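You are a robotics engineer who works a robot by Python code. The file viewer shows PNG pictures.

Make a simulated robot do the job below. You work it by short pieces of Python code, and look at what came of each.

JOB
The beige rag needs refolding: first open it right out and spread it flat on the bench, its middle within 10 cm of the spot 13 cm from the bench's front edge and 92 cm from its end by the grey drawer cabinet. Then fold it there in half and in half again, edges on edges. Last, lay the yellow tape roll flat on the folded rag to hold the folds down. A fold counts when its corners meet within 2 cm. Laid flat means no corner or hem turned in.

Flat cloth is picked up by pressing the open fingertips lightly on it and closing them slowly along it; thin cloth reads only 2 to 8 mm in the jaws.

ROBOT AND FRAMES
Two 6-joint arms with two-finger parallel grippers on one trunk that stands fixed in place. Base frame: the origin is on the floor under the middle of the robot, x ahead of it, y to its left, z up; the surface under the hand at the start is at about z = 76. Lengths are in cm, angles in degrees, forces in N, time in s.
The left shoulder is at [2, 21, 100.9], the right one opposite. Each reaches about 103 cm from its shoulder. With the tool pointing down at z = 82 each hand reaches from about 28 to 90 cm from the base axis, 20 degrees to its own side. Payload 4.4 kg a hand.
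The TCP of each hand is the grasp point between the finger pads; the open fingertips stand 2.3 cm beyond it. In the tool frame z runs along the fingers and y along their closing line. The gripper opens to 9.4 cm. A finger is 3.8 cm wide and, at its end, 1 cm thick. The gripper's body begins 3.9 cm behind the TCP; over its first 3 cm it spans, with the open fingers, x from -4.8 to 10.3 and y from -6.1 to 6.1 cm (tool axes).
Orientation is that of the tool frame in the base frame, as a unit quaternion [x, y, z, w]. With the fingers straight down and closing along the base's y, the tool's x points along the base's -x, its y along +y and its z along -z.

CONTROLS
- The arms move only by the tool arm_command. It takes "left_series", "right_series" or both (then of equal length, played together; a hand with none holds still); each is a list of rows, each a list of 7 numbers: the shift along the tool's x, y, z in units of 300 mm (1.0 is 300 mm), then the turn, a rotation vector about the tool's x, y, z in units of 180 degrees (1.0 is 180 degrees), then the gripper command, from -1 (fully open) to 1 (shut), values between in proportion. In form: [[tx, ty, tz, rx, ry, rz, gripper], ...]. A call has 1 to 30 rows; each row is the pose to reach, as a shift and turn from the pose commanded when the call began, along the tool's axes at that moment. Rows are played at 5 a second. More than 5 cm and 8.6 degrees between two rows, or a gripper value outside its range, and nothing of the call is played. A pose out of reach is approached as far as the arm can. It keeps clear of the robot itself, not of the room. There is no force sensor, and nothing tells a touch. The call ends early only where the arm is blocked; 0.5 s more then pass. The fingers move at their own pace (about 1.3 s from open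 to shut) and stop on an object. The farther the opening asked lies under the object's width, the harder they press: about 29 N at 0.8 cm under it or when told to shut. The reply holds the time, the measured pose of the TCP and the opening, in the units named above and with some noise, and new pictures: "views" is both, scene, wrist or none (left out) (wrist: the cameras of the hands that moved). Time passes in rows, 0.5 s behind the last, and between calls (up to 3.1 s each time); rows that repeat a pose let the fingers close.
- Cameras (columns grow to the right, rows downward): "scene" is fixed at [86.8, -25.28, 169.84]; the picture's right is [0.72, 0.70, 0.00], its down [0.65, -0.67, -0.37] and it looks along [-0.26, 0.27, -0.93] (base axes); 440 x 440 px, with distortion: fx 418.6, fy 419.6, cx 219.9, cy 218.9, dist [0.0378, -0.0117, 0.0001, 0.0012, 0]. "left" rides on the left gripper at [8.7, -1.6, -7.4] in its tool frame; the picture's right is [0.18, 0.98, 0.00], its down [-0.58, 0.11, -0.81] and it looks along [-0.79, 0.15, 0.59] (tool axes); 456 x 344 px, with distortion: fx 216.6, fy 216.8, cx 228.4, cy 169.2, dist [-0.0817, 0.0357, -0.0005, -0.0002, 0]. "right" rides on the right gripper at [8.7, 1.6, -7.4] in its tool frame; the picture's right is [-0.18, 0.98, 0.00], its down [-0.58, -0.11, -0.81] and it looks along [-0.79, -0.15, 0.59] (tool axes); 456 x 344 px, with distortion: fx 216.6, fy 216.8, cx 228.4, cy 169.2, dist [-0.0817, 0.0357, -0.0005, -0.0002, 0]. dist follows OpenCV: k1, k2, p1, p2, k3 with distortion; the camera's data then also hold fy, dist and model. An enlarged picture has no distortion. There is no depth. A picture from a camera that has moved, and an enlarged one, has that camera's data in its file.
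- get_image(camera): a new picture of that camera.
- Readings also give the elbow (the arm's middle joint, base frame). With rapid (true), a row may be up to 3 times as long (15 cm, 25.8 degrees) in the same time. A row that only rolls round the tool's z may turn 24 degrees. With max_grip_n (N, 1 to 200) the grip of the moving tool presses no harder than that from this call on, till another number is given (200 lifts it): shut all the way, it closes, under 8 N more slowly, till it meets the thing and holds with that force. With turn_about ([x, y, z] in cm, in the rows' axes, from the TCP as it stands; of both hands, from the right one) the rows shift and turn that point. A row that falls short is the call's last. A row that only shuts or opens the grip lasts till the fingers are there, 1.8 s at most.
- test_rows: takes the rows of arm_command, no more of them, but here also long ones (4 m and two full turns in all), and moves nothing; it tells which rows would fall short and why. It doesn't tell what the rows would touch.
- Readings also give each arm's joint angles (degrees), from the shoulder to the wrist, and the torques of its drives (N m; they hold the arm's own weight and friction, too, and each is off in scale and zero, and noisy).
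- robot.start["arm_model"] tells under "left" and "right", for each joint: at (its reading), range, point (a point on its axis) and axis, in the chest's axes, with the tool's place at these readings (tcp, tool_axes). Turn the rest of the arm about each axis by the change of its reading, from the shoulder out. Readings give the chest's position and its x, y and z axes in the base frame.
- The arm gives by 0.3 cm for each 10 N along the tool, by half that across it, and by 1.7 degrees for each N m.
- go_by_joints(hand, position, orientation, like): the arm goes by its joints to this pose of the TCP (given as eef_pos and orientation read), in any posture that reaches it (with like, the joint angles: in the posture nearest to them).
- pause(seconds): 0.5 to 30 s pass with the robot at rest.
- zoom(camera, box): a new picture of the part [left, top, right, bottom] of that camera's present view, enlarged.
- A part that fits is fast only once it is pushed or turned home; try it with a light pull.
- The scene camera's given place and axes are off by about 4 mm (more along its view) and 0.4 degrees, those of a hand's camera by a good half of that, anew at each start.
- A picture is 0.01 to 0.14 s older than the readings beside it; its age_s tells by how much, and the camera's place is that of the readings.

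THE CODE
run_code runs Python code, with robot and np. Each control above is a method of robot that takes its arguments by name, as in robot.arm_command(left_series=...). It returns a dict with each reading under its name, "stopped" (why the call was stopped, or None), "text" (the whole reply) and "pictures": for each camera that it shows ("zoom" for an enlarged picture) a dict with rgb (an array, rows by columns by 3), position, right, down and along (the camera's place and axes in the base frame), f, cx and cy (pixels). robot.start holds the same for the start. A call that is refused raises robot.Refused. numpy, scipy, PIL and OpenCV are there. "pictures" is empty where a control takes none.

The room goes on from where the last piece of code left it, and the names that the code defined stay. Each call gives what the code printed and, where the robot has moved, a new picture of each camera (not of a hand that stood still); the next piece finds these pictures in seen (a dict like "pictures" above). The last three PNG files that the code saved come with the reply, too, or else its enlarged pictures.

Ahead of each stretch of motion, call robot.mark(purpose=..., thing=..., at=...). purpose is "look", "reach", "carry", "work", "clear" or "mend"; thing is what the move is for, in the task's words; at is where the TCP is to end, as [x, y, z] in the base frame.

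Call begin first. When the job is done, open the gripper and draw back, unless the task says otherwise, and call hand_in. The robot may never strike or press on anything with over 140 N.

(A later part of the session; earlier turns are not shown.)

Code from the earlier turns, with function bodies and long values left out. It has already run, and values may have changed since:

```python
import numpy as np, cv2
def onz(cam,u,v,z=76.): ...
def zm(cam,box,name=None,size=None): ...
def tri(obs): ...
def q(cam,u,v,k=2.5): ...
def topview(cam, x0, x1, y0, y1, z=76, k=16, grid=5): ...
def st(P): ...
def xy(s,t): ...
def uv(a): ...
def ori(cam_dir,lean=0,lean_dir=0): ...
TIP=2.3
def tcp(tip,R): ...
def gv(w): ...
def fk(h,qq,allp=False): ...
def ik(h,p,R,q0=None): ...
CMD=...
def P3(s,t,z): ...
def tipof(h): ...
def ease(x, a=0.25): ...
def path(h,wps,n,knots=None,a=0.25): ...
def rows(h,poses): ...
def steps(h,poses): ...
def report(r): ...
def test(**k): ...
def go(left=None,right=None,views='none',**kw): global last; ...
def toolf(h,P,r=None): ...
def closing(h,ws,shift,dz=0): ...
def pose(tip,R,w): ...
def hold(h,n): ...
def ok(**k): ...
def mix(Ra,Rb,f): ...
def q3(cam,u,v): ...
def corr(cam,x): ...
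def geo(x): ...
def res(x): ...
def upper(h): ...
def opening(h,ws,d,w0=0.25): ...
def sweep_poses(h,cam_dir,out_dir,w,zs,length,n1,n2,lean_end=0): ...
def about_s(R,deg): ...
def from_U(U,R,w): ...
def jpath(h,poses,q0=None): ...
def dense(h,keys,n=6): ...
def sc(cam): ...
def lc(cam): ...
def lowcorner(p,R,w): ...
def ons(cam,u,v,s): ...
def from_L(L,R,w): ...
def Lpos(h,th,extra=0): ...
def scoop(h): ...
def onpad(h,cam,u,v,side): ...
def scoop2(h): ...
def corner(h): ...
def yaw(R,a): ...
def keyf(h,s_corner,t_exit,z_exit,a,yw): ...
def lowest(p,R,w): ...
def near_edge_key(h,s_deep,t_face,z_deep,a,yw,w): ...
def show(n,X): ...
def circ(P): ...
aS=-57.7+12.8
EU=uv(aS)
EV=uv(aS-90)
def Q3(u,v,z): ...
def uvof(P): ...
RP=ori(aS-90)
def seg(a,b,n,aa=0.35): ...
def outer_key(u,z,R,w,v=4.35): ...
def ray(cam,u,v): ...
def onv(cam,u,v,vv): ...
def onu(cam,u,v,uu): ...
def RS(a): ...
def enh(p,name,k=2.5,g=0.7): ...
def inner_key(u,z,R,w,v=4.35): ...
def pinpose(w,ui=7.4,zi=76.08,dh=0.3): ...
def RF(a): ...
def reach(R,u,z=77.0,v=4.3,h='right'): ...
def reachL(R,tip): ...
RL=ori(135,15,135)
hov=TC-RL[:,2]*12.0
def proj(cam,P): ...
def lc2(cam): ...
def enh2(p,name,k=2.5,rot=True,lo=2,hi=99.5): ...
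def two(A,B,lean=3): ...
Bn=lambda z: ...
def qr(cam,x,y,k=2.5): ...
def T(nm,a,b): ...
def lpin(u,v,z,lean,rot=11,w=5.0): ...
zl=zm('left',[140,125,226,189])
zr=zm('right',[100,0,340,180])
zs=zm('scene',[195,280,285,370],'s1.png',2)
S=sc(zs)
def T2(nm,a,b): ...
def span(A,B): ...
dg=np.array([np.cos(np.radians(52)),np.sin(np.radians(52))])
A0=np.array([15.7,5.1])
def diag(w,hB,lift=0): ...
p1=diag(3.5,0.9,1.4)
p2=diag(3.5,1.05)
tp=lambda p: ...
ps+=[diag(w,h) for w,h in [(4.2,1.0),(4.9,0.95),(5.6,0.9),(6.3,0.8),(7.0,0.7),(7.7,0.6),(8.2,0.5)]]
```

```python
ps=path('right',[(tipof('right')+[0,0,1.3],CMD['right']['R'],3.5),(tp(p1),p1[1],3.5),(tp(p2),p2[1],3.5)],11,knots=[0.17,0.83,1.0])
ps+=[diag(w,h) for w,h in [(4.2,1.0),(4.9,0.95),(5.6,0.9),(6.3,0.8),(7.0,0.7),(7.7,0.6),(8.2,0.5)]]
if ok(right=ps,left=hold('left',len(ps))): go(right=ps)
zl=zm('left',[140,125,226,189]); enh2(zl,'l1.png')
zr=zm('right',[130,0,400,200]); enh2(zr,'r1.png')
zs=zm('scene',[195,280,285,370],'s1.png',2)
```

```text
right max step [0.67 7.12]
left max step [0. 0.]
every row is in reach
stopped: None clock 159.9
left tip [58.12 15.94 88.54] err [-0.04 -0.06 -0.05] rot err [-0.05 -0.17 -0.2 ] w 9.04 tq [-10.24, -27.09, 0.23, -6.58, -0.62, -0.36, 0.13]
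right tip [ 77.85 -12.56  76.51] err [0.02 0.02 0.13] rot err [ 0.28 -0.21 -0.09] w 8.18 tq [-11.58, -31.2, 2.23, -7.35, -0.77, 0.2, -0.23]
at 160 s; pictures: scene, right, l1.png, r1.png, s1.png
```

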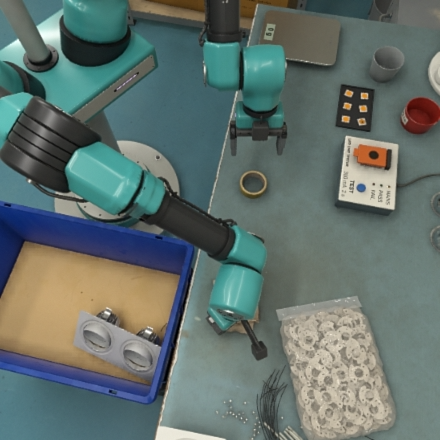

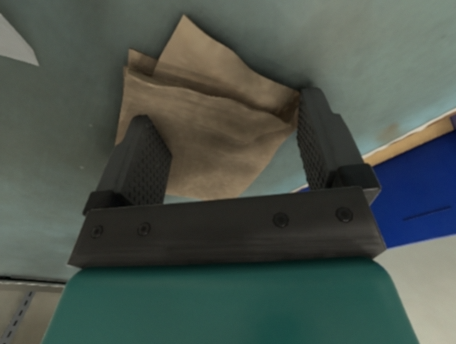

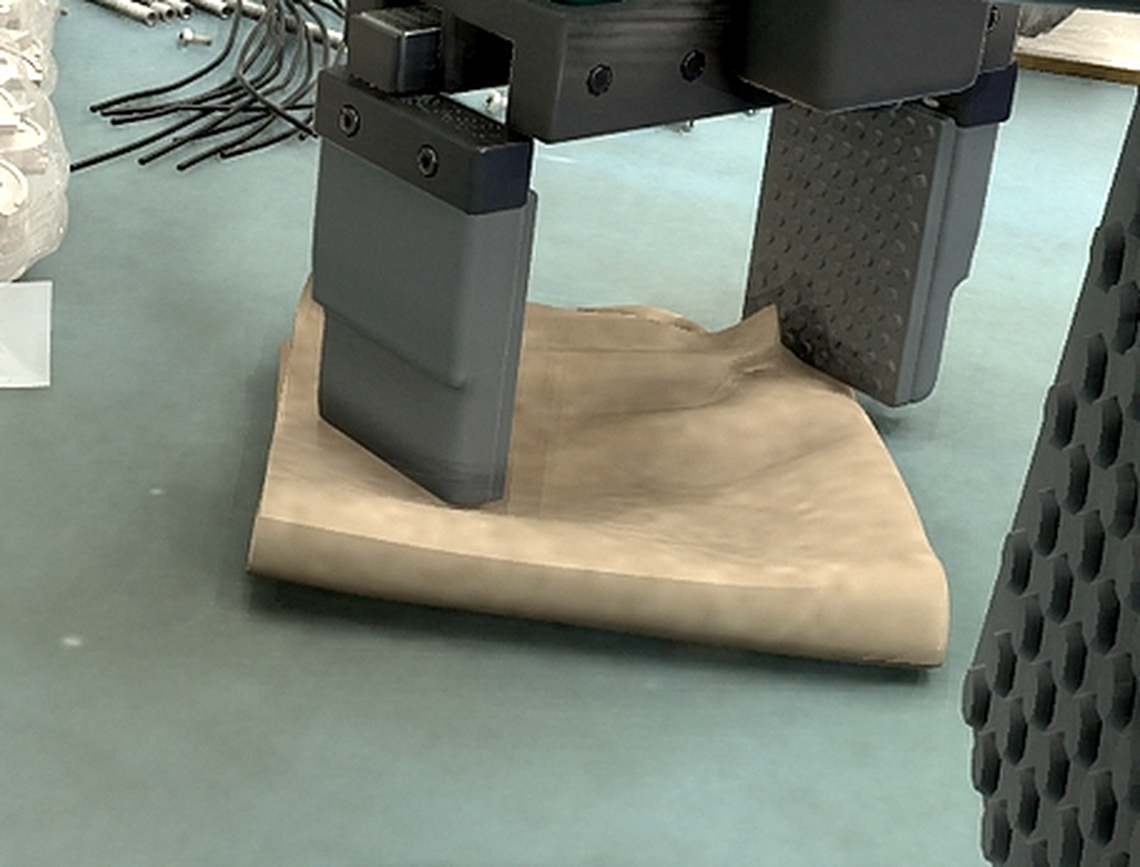

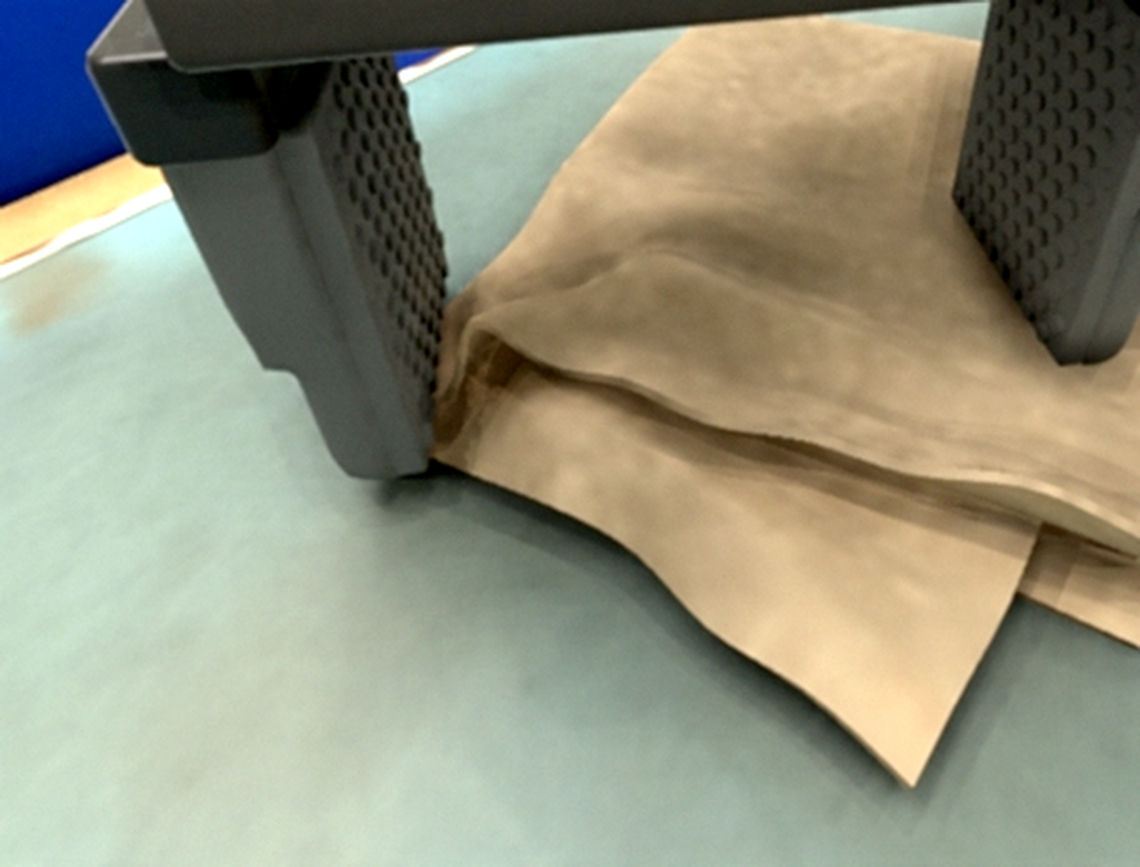

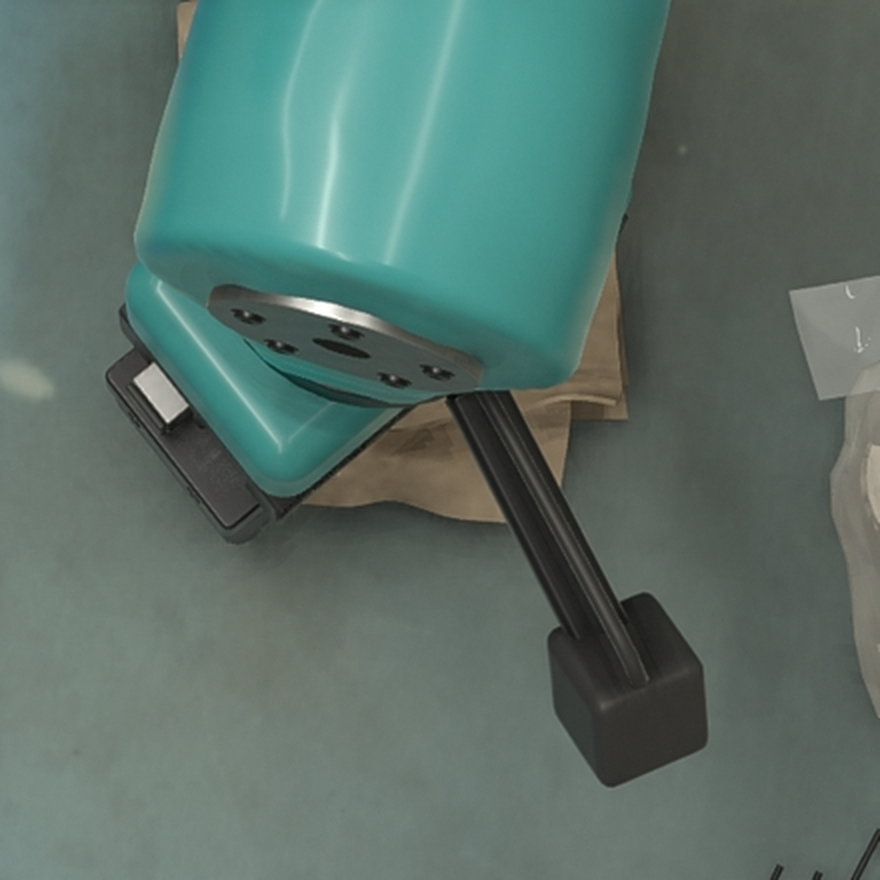

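```python
robot.mark(purpose="mend",thing="beige rag",at=[float(x) for x in tcp(Q3(16.0,7.2,81.0),RS(8))])
ps=path('right',[(tipof('right')+[0,0,2.2],CMD['right']['R'],CMD['right']['w']),(Q3(16.0,7.2,81.0),RS(8),6.0)],13,knots=[0.22,1.0])
if ok(right=ps,left=hold('left',len(ps))): go(right=ps)
zl=zm('left',[140,125,226,189]); enh2(zl,'l1.png')
zr=zm('right',[60,0,340,200]); enh2(zr,'r1.png')
zs=zm('scene',[200,295,275,350]); enh2(zs,'s1.png',rot=False)
```

```text
right max step [ 0.86 16.85]
left max step [0. 0.]
every row is in reach
Traceback (most recent call last):
  File "code123", line 4, in <module>
    if ok(right=ps,left=hold('left',len(ps))): go(right=ps)
                                               ~~^^^^^^^^^^
  File "code9", line 43, in go
    r=robot.arm_command(views=views,**{h+'_series':rows(h,ps) for h,ps in k.items()},**kw)
Refused: row 5 steps farther than a row can; nothing moved
at 160 s; pictures: scene
```

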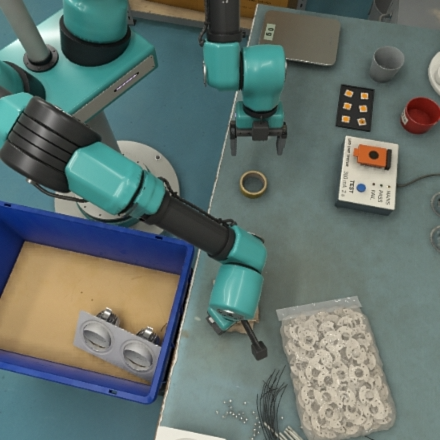

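```python
R1=ori(aS-15,5,aS+180)
robot.mark(purpose="mend",thing="beige rag",at=[float(x) for x in tcp(Q3(16.0,7.2,81.0),R1)])
ps=path('right',[(tipof('right')+[0,0,2.2],CMD['right']['R'],CMD['right']['w']),(Q3(16.0,7.2,81.0),R1,8.2)],12,knots=[0.22,1.0])
if ok(right=ps,left=hold('left',len(ps))): go(right=ps)
zl=zm('left',[140,125,226,189]); enh2(zl,'l1.png')
zr=zm('right',[110,0,340,170]); enh2(zr,'r1.png')
zs=zm('scene',[200,295,275,350]); enh2(zs,'s1.png',rot=False)
```

```text
right max step [0.96 7.58]
left max step [0. 0.]
every row is in reach
stopped: None clock 162.6
left tip [58.13 15.95 88.53] err [-0.03 -0.05 -0.06] rot err [-0.05 -0.17 -0.2 ] w 9.04 tq [-10.2, -26.85, 0.42, -6.51, -0.51, -0.36, 0.03]
right tip [ 77.07 -10.23  80.96] err [ 0.03 -0.01 -0.04] rot err [-0.06  0.05 -0.16] w 8.18 tq [-12.17, -32.26, 2.73, -9.15, -0.93, 0.1, -0.17]
at 163 s; pictures: scene, right, l1.png, r1.png, s1.png
```

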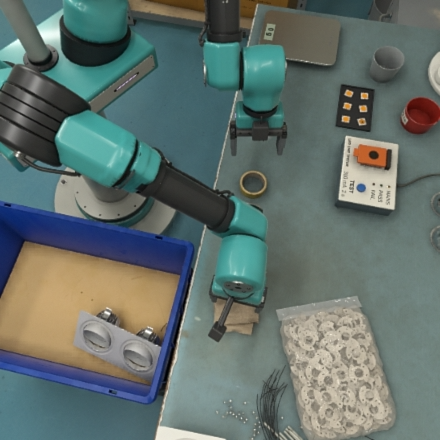

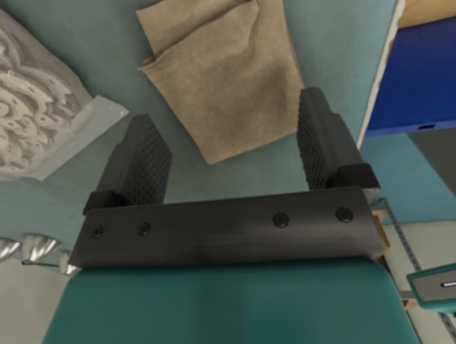

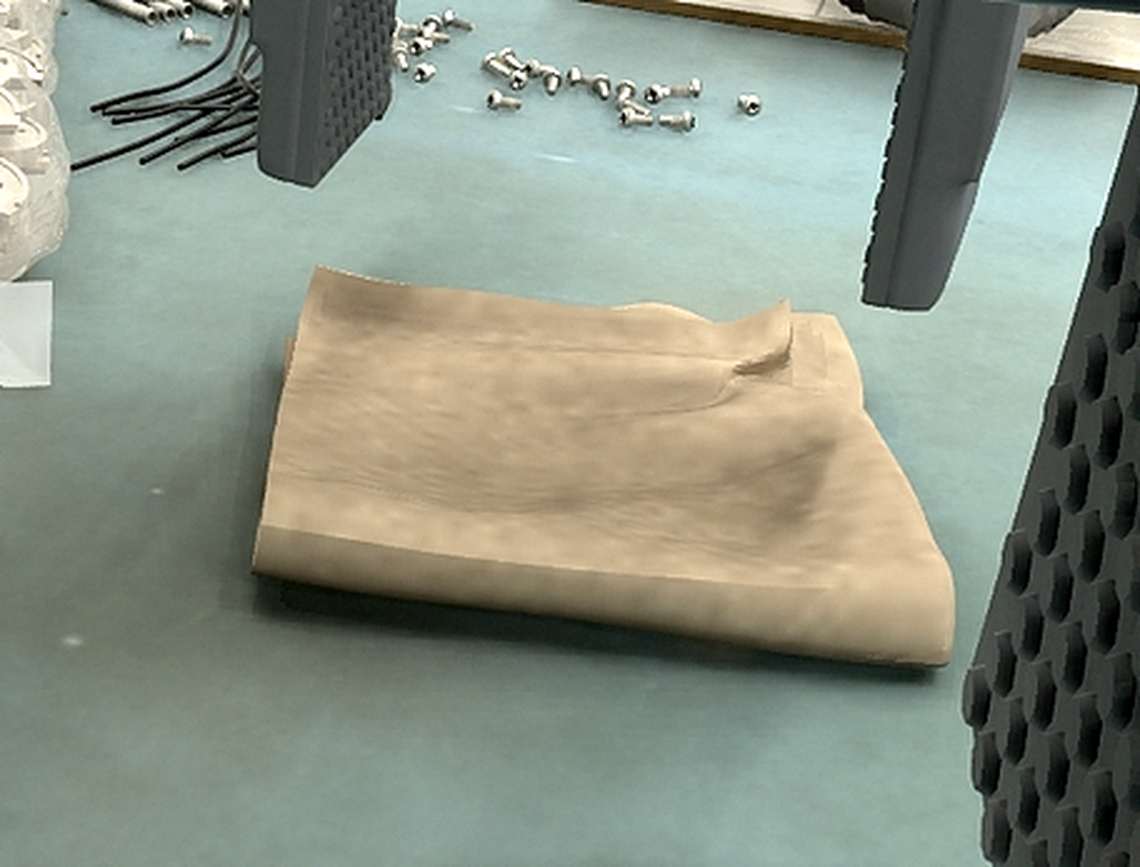

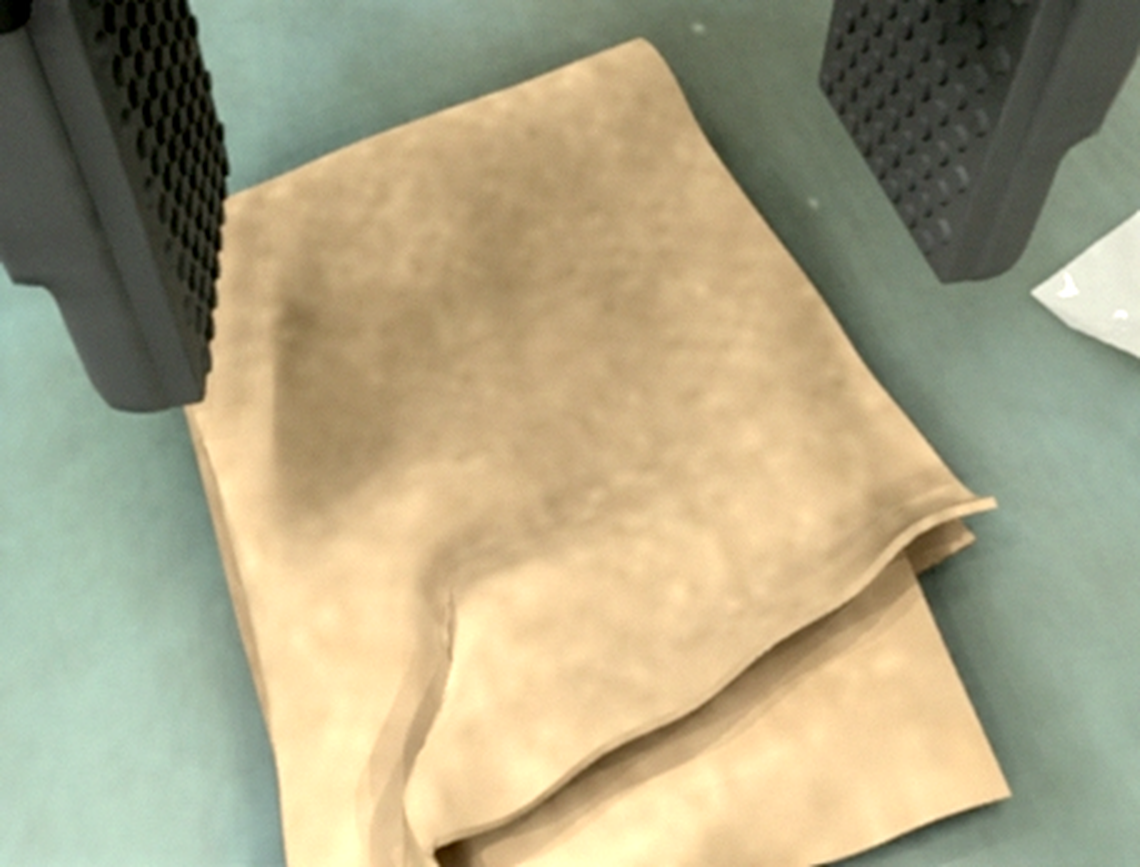

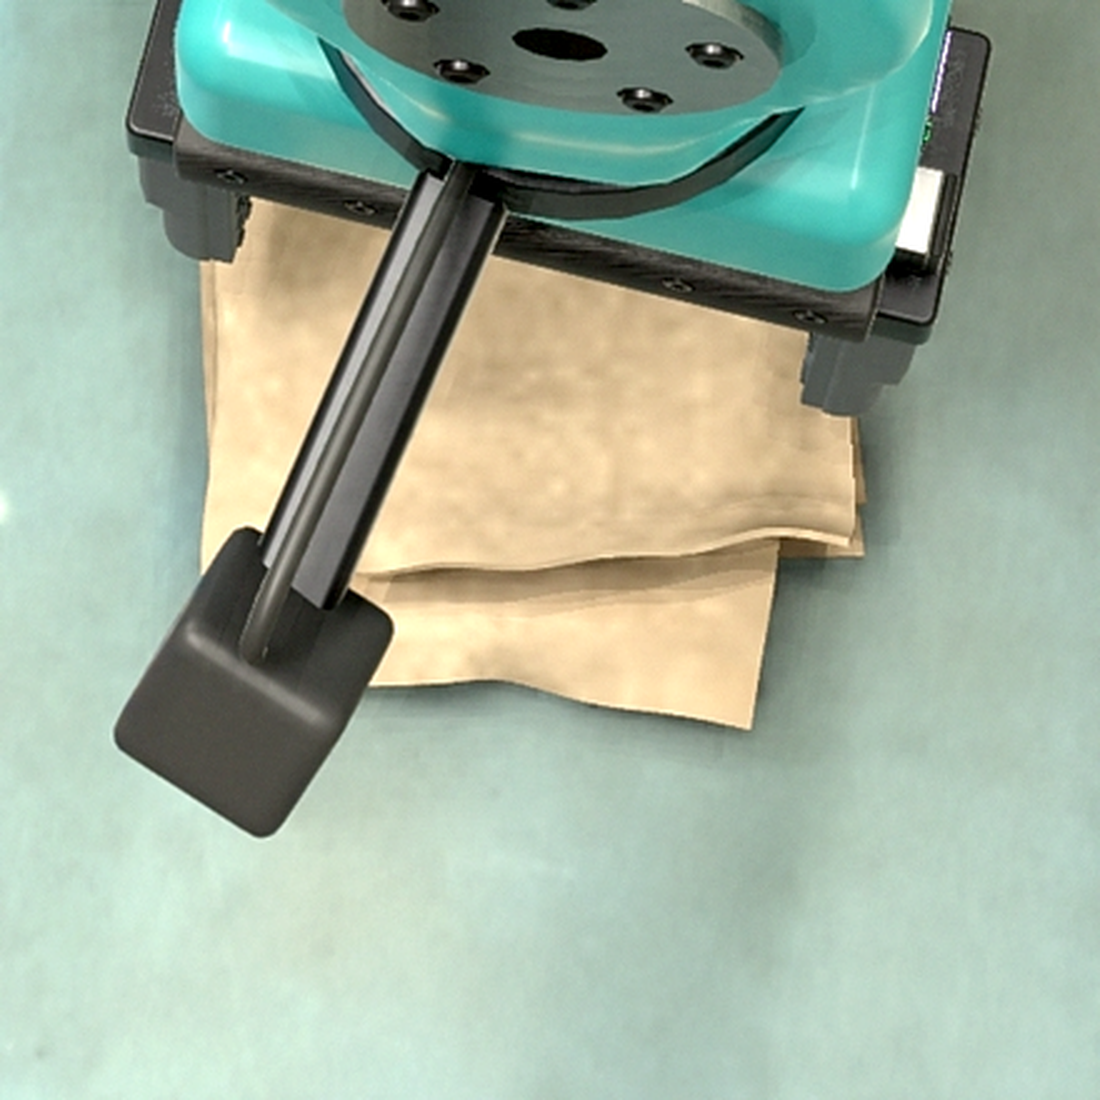

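```python
robot.mark(purpose="mend",thing="beige rag",at=[float(x) for x in tcp(Q3(21.2,7.2,79.3),RF(4))])
ps=path('right',[(Q3(21.2,7.2,79.6),RF(4),6.0)],13)
if ok(right=ps,left=hold('left',len(ps))): go(right=ps)
zr=zm('right',[130,0,370,180]); enh2(zr,'r1.png')
zr2=zm('right',[185,0,305,90]); enh2(zr2,'r2.png')
zl=zm('left',[140,125,226,189]); enh2(zl,'l1.png')
```

```text
right max step [0.59 7.74]
left max step [0. 0.]
every row is in reach
stopped: None clock 165.8
left tip [58.13 15.94 88.53] err [-0.03 -0.06 -0.06] rot err [-0.05 -0.17 -0.2 ] w 9.04 tq [-9.98, -27.18, 0.3, -6.7, -0.52, -0.37, 0.05]
right tip [ 80.83 -13.85  79.64] err [0.11 0.04 0.04] rot err [ 0.01  0.21 -0.13] w 5.96 tq [-13.55, -35.26, 2.42, -9.44, -0.85, 0.08, -0.22]
at 166 s; pictures: scene, right, r1.png, r2.png, l1.png
```

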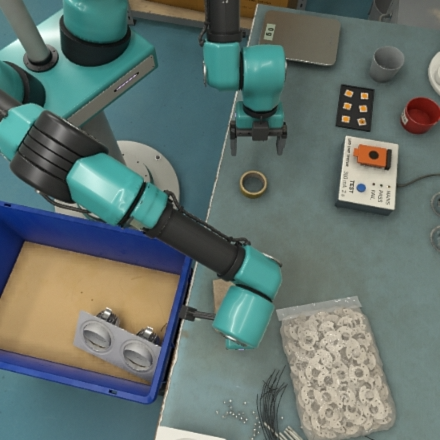

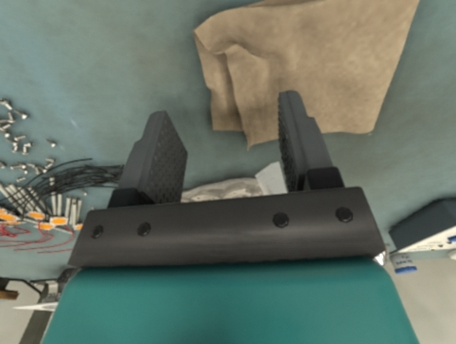

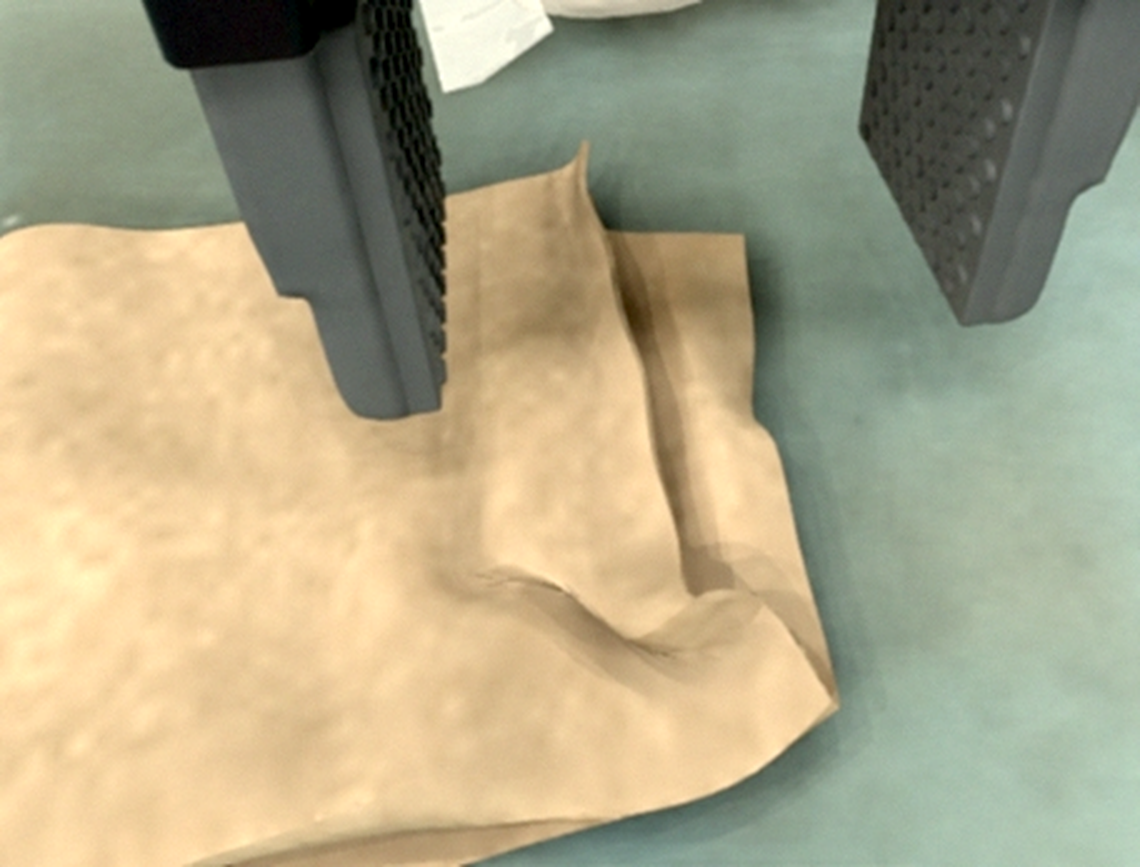

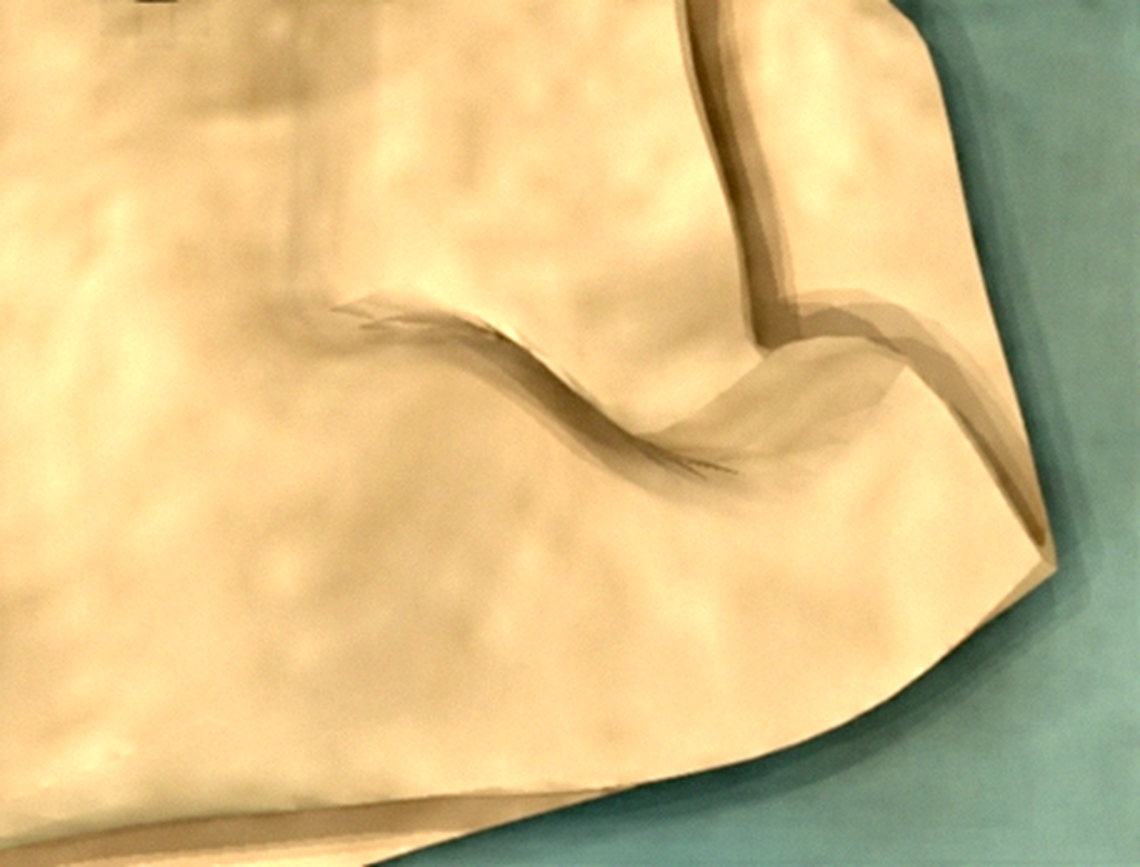

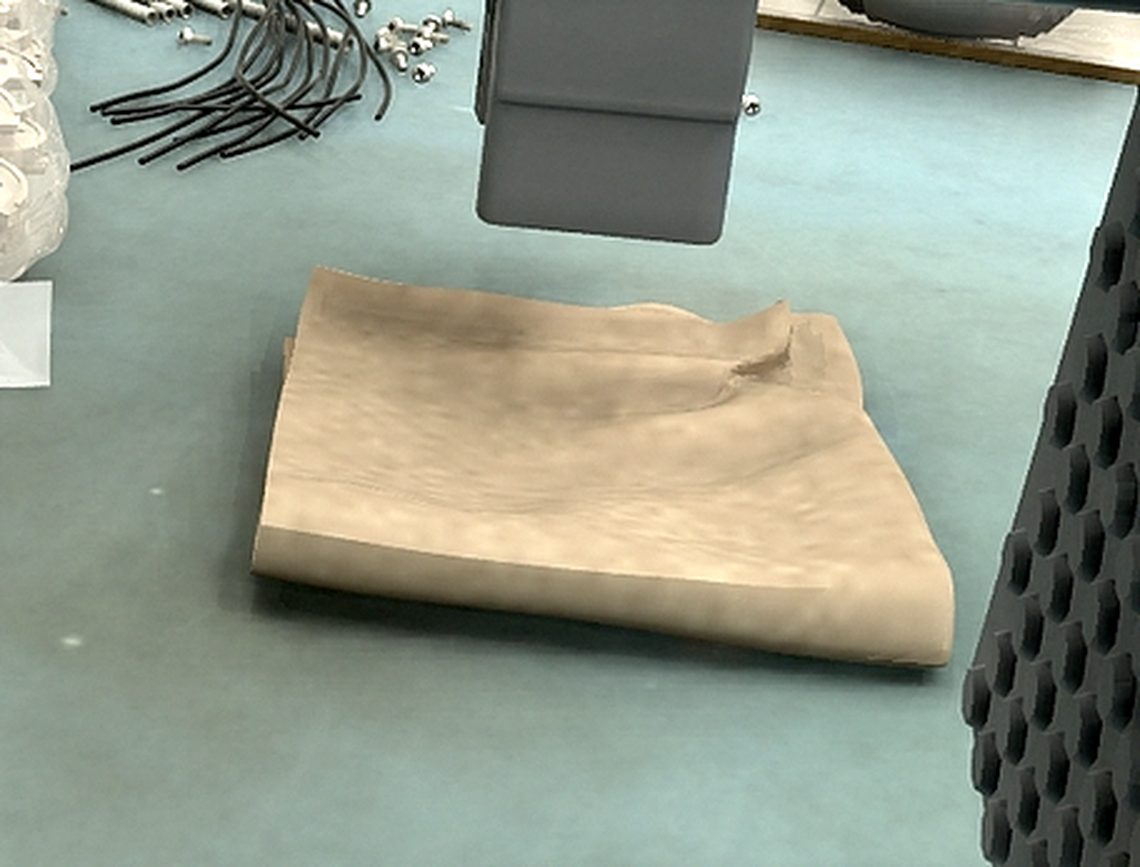

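```python
L=lc2(zl)
Xs=[T('near corner',(835,315),(835,705)),T('fin top',(788,298),(722,592)),T('outer far',(317,267),(587,141)),T('wave',(655,303),(770,435))]
pts=[(835,705,76.9),(805,565,76.7),(772,437,76.9),(753,412,76.5),(753,330,76.3),(743,235,76.2)]
P=[onz(*qr(zr,x,y),z) for x,y,z in pts]; print(np.round([np.r_[uvof(p),p[2]] for p in P],2)); print('len',np.linalg.norm(np.diff(P,axis=0),axis=1).sum())
for p in [(690,597),(665,480),(640,360),(605,230),(760,605)]:
    print(p,np.round(uvof(onz(*qr(zr,*p),76.9)),2))
```

```text
near corner [21.84 11.84] 1.13 [0.02, 0.02]
fin top [20.85 10.78] 1.76 [0.06, 0.06]
outer far [20.26  2.7 ] 1.66 [0.05, 0.05]
wave [21.98  8.64] 1.02 [0.11, 0.11]
[[21.86 11.79 76.9 ]
 [22.02 10.16 76.7 ]
 [22.05  8.5  76.9 ]
 [21.95  7.82 76.5 ]
 [22.34  6.28 76.3 ]
 [22.7   4.2  76.2 ]]
len 7.827698083673354
(690, 597) [20.53 10.32]
(665, 480) [20.5   8.78]
(640, 360) [20.48  6.84]
(605, 230) [20.31  4.13]
(760, 605) [21.33 10.59]
at 166 s; pictures: none, as the robot has not moved
```

```python
V=7.9
keys=[(23.7,2.4,7,6.0),(23.3,1.3,10,5.5),(23.0,0.5,12,5.0),(22.75,0.18,12,5.0),(22.3,0.15,12,5.0),(21.9,0.17,12,5.0),(21.55,0.4,12,5.0),(21.2,0.72,12,5.0),(20.85,1.02,12,5.0),(20.5,1.25,12,5.0)]
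ps=[inner_key(u,75.97+h,RF(a),w,v=V) for u,h,a,w in keys]
print([round(lowest(*p),2) for p in ps])
robot.mark(purpose="mend",thing="beige rag",at=[float(x) for x in ps[-1][0]])
if ok(right=ps,left=hold('left',len(ps))): go(right=ps)
zr=zm('right',[130,20,330,190]); enh2(zr,'r1.png')
zr2=zm('right',[160,70,260,190]); enh2(zr2,'r2.png')
zl=zm('left',[140,125,226,189]); enh2(zl,'l1.png')
```

```text
[np.float64(78.26), np.float64(77.11), np.float64(76.28), np.float64(75.96), np.float64(75.93), np.float64(75.95), np.float64(76.18), np.float64(76.5), np.float64(76.8), np.float64(77.03)]
right max step [1.18 3.  ]
left max step [0. 0.]
every row is in reach
stopped: None clock 168.1
left tip [58.13 15.93 88.53] err [-0.03 -0.07 -0.06] rot err [-0.05 -0.17 -0.2 ] w 9.04 tq [-9.79, -27.14, -0.11, -6.85, -0.55, -0.37, 0.09]
right tip [ 78.16 -12.2   77.81] err [ 0.15 -0.03  0.07] rot err [-0.12 -0.18 -0.07] w 5.02 tq [-13.68, -34.55, 2.38, -9.42, -0.67, 0.19, -0.13]
at 168 s; pictures: scene, right, r1.png, r2.png, l1.png
```

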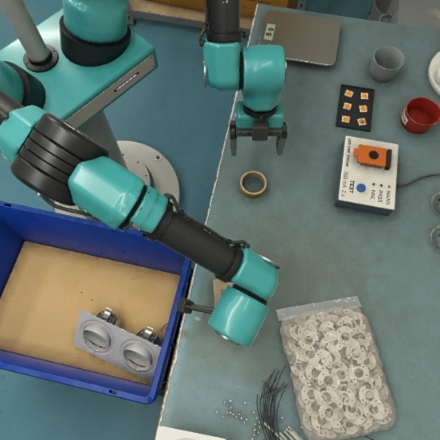

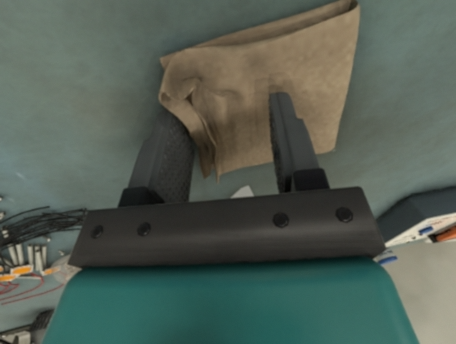

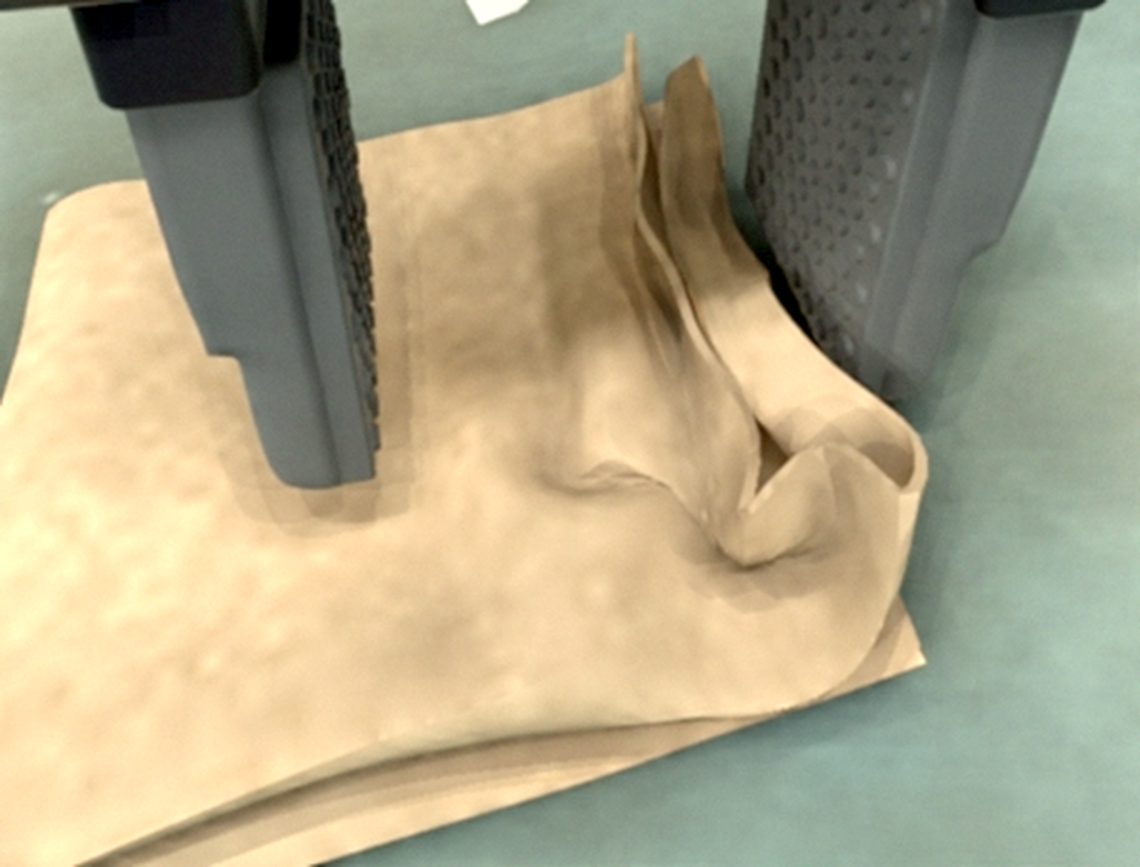

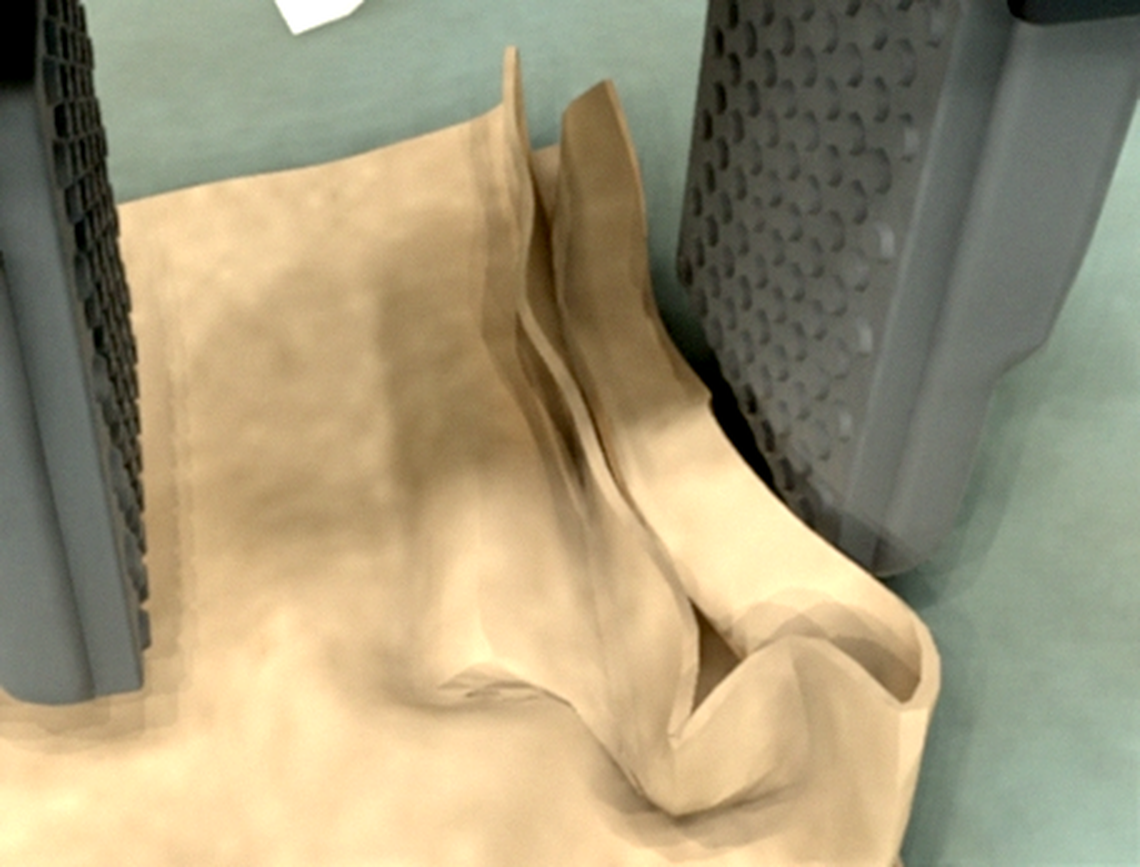

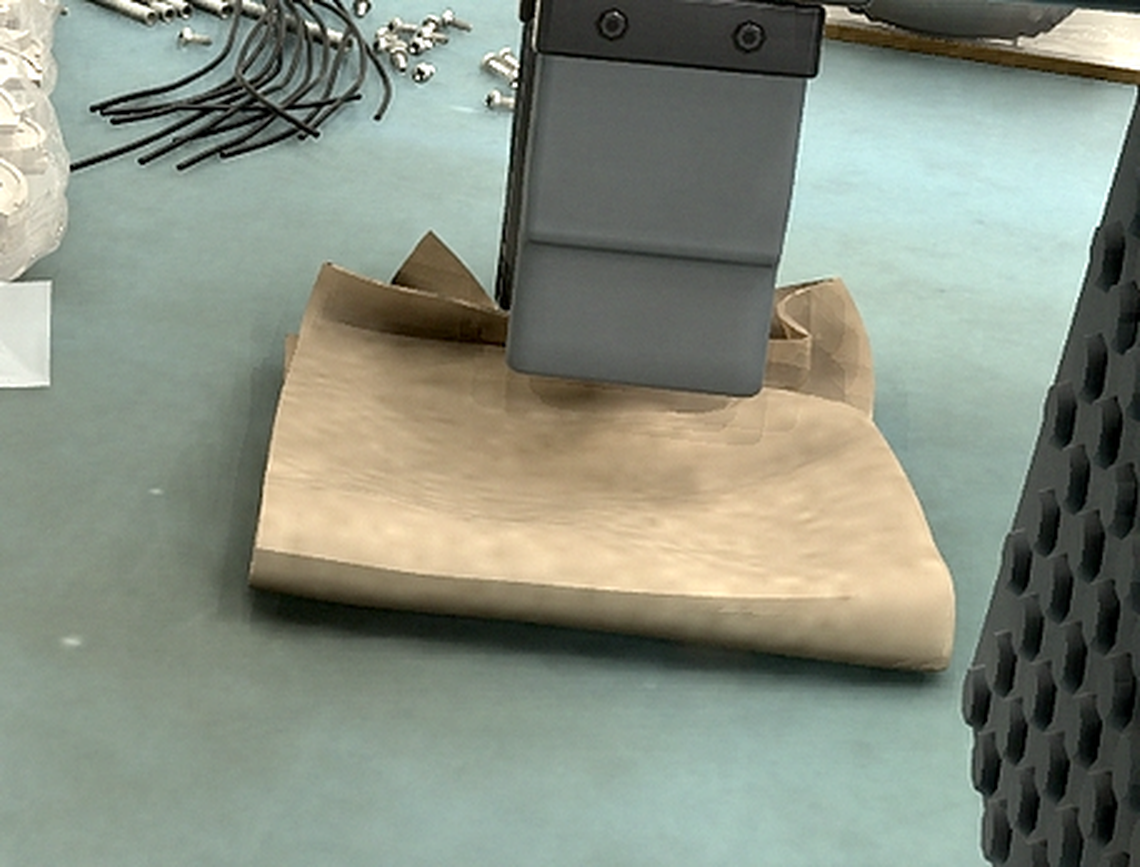

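```python
keys=[(20.45,1.15,11,4.2),(20.4,1.0,9,3.3),(20.35,0.88,7,2.4),(20.3,0.8,5,1.6),(20.3,0.78,4,0.9),(20.3,0.78,4,0.25),(20.3,0.9,4,0.25)]
ps=[inner_key(u,75.97+h,RF(a),w,v=V) for u,h,a,w in keys]
robot.mark(purpose="mend",thing="beige rag",at=[float(x) for x in tcp(Q3(18.0,V,81.0),RP)])
if ok(right=ps): go(right=ps)
ps=path('right',[(Q3(19.6,V,78.6),RF(3),0.25),(Q3(17.8,V,81.3),RP,0.25)],6)
if ok(right=ps): go(right=ps)
zr=zm('right',[110,0,350,190]); enh2(zr,'r1.png')
zl=zm('left',[135,125,231,197]); enh2(zl,'l1.png')
zs=zm('scene',[195,280,285,370],'s1.png',2)
```

```text
right max step [0.41 2.  ]
every row is in reach
stopped: None clock 170.0
left tip [58.13 15.94 88.53] err [-0.03 -0.06 -0.06] rot err [-0.05 -0.17 -0.2 ] w 9.04 tq [-10.23, -26.96, 0.15, -6.66, -0.56, -0.4, 0.11]
right tip [ 79.65 -13.75  76.97] err [ 0.14 -0.1   0.09] rot err [ 0.1  -0.01  0.08] w 0.31 tq [-13.17, -34.78, 2.49, -9.68, -0.78, 0.2, -0.2]
right max step [1.14 1.04]
every row is in reach
stopped: None clock 171.4
left tip [58.13 15.94 88.53] err [-0.03 -0.06 -0.06] rot err [-0.05 -0.17 -0.2 ] w 9.04 tq [-10.22, -27.23, -0.11, -6.61, -0.63, -0.42, 0.13]
right tip [ 77.8  -12.03  81.34] err [-0.02 -0.05  0.04] rot err [ 0.06  0.15 -0.07] w 0.31 tq [-12.53, -32.52, 2.27, -9.56, -0.84, 0.12, -0.23]
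at 171 s; pictures: scene, right, r1.png, l1.png, s1.png
```

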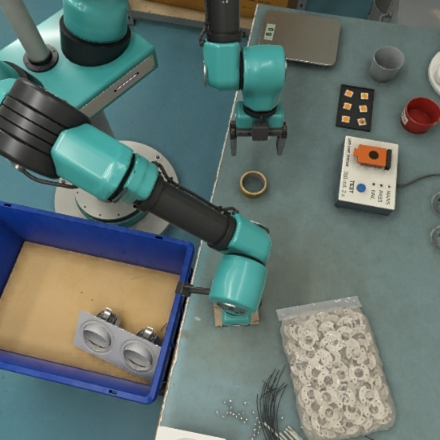

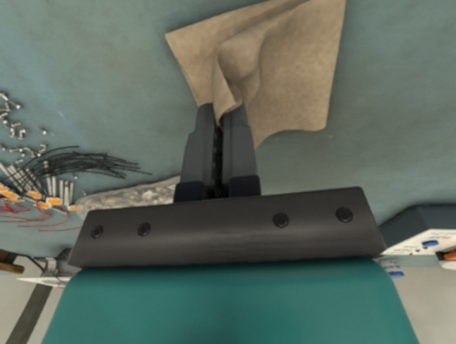

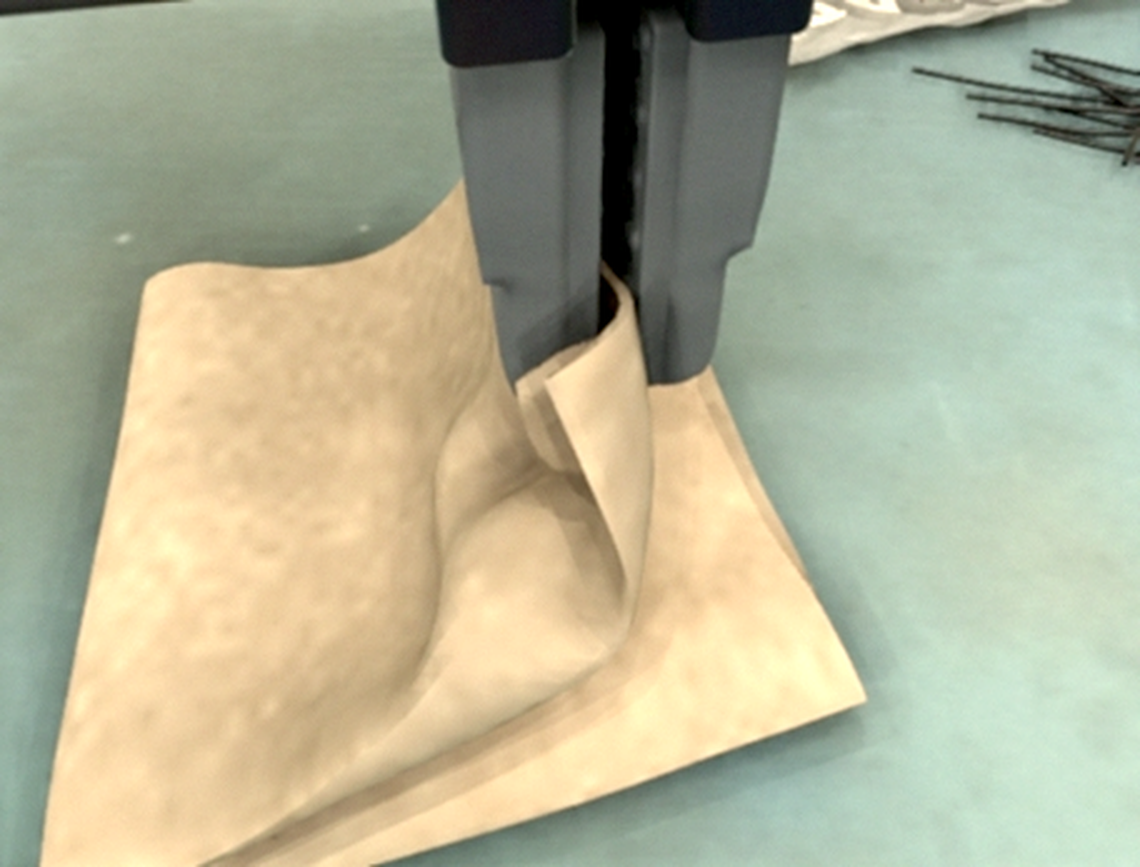

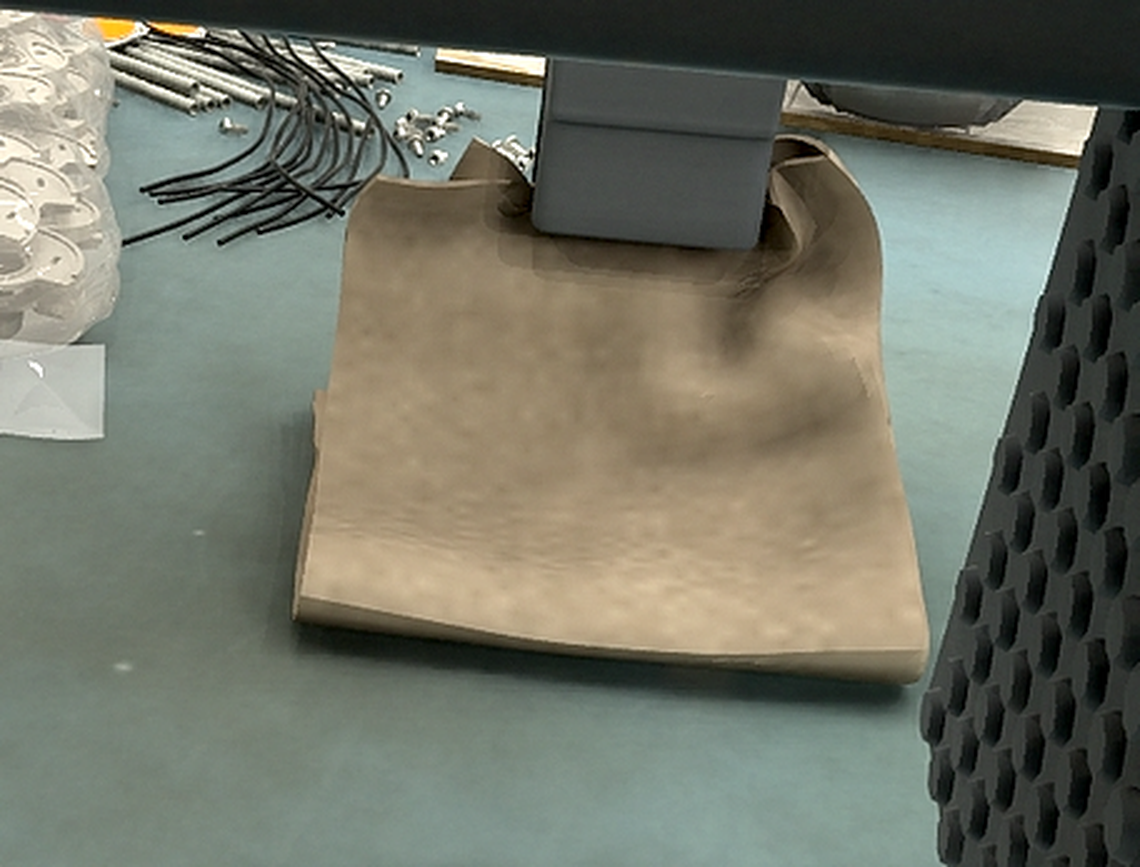

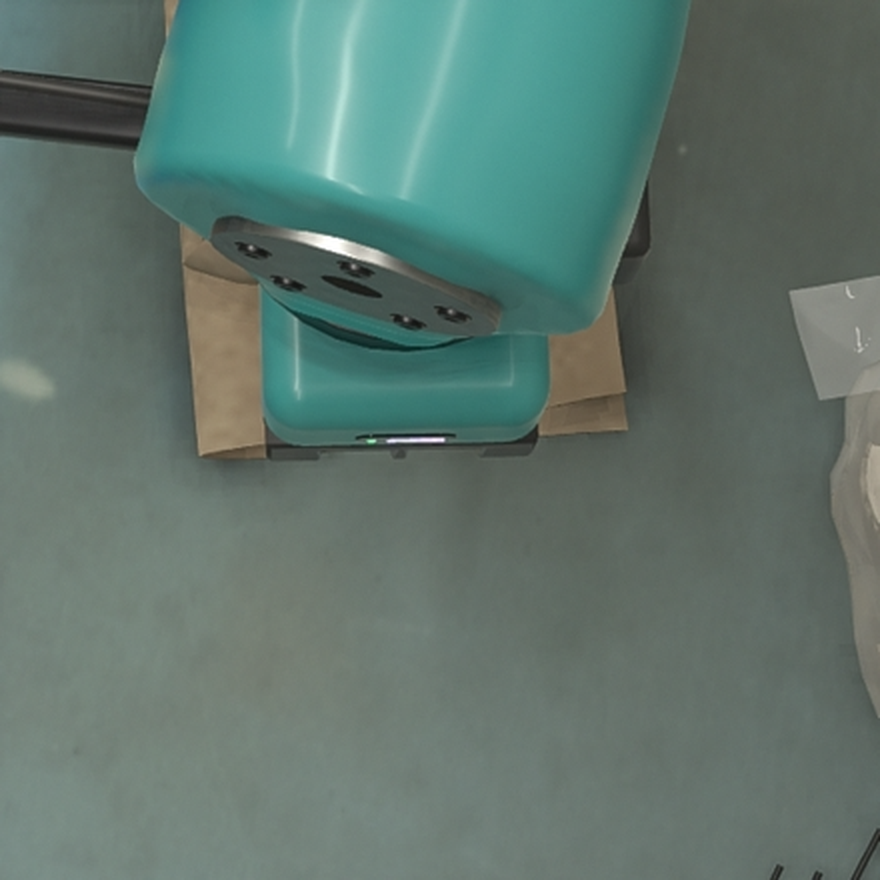

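```python
W=0.25
wp=[(Q3(15.0,V,84.0),RP,W),(Q3(11.5,V,85.2),RP,W),(Q3(7.6,V,84.7),RP,W),(Q3(4.3,V,82.6),RP,W),(Q3(2.2,V,79.8),RP,W),(Q3(1.3,V,77.6),RP,W)]
ps=path('right',wp,16)
ok(right=ps,left=hold('left',len(ps)))
for back in (4,7,10):
    pl=path('left',[(hov-back*EU-0.4*back*EV+[0,0,0.4*back],RL,9.0)],10); pl+= [pl[-1]]*6
    print(back); ok(right=ps,left=pl)
print(st(Q3(-0.5,12,76)),st(Q3(26,12,76)))
```

```text
right max step [1.84 0.  ]
left max step [0. 0.]
every row is in reach
4
right max step [1.84 0.  ]
left max step [0.61 0.  ]
every row is in reach
7
right max step [1.84 0.  ]
left max step [1.07 0.  ]
every row is in reach
10
right max step [1.84 0.  ]
left max step [1.53 0.  ]
every row is in reach
[74.28  2.42] [100.12   8.29]
at 171 s; pictures: scene
```

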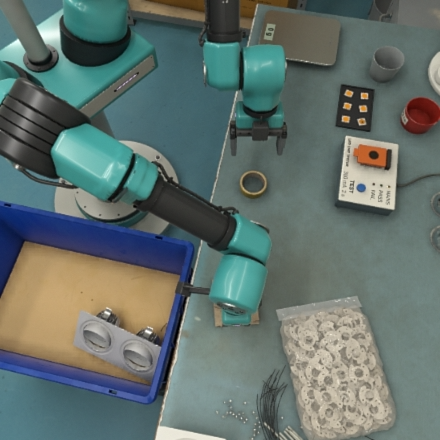

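```python
robot.mark(purpose="mend",thing="beige rag",at=[float(x) for x in ps[-1][0]])
go(right=ps)
zr=zm('right',[40,0,330,200]); enh2(zr,'r1.png')
zl=zm('left',[130,90,260,190]); enh2(zl,'l1.png')
zs=zm('scene',[185,220,305,340],'s1.png',2)
```

```text
stopped: None clock 175.0
left tip [58.13 15.94 88.53] err [-0.03 -0.06 -0.06] rot err [-0.05 -0.17 -0.2 ] w 9.04 tq [-10.01, -27.13, 0.05, -6.6, -0.5, -0.39, 0.07]
right tip [66.36 -0.26 77.65] err [0.23 0.08 0.05] rot err [ 0.06  0.15 -0.07] w 0.31 tq [-11.27, -29.78, 2.42, -7.72, -0.63, -0.01, -0.18]
at 175 s; pictures: scene, right, r1.png, l1.png, s1.png
```

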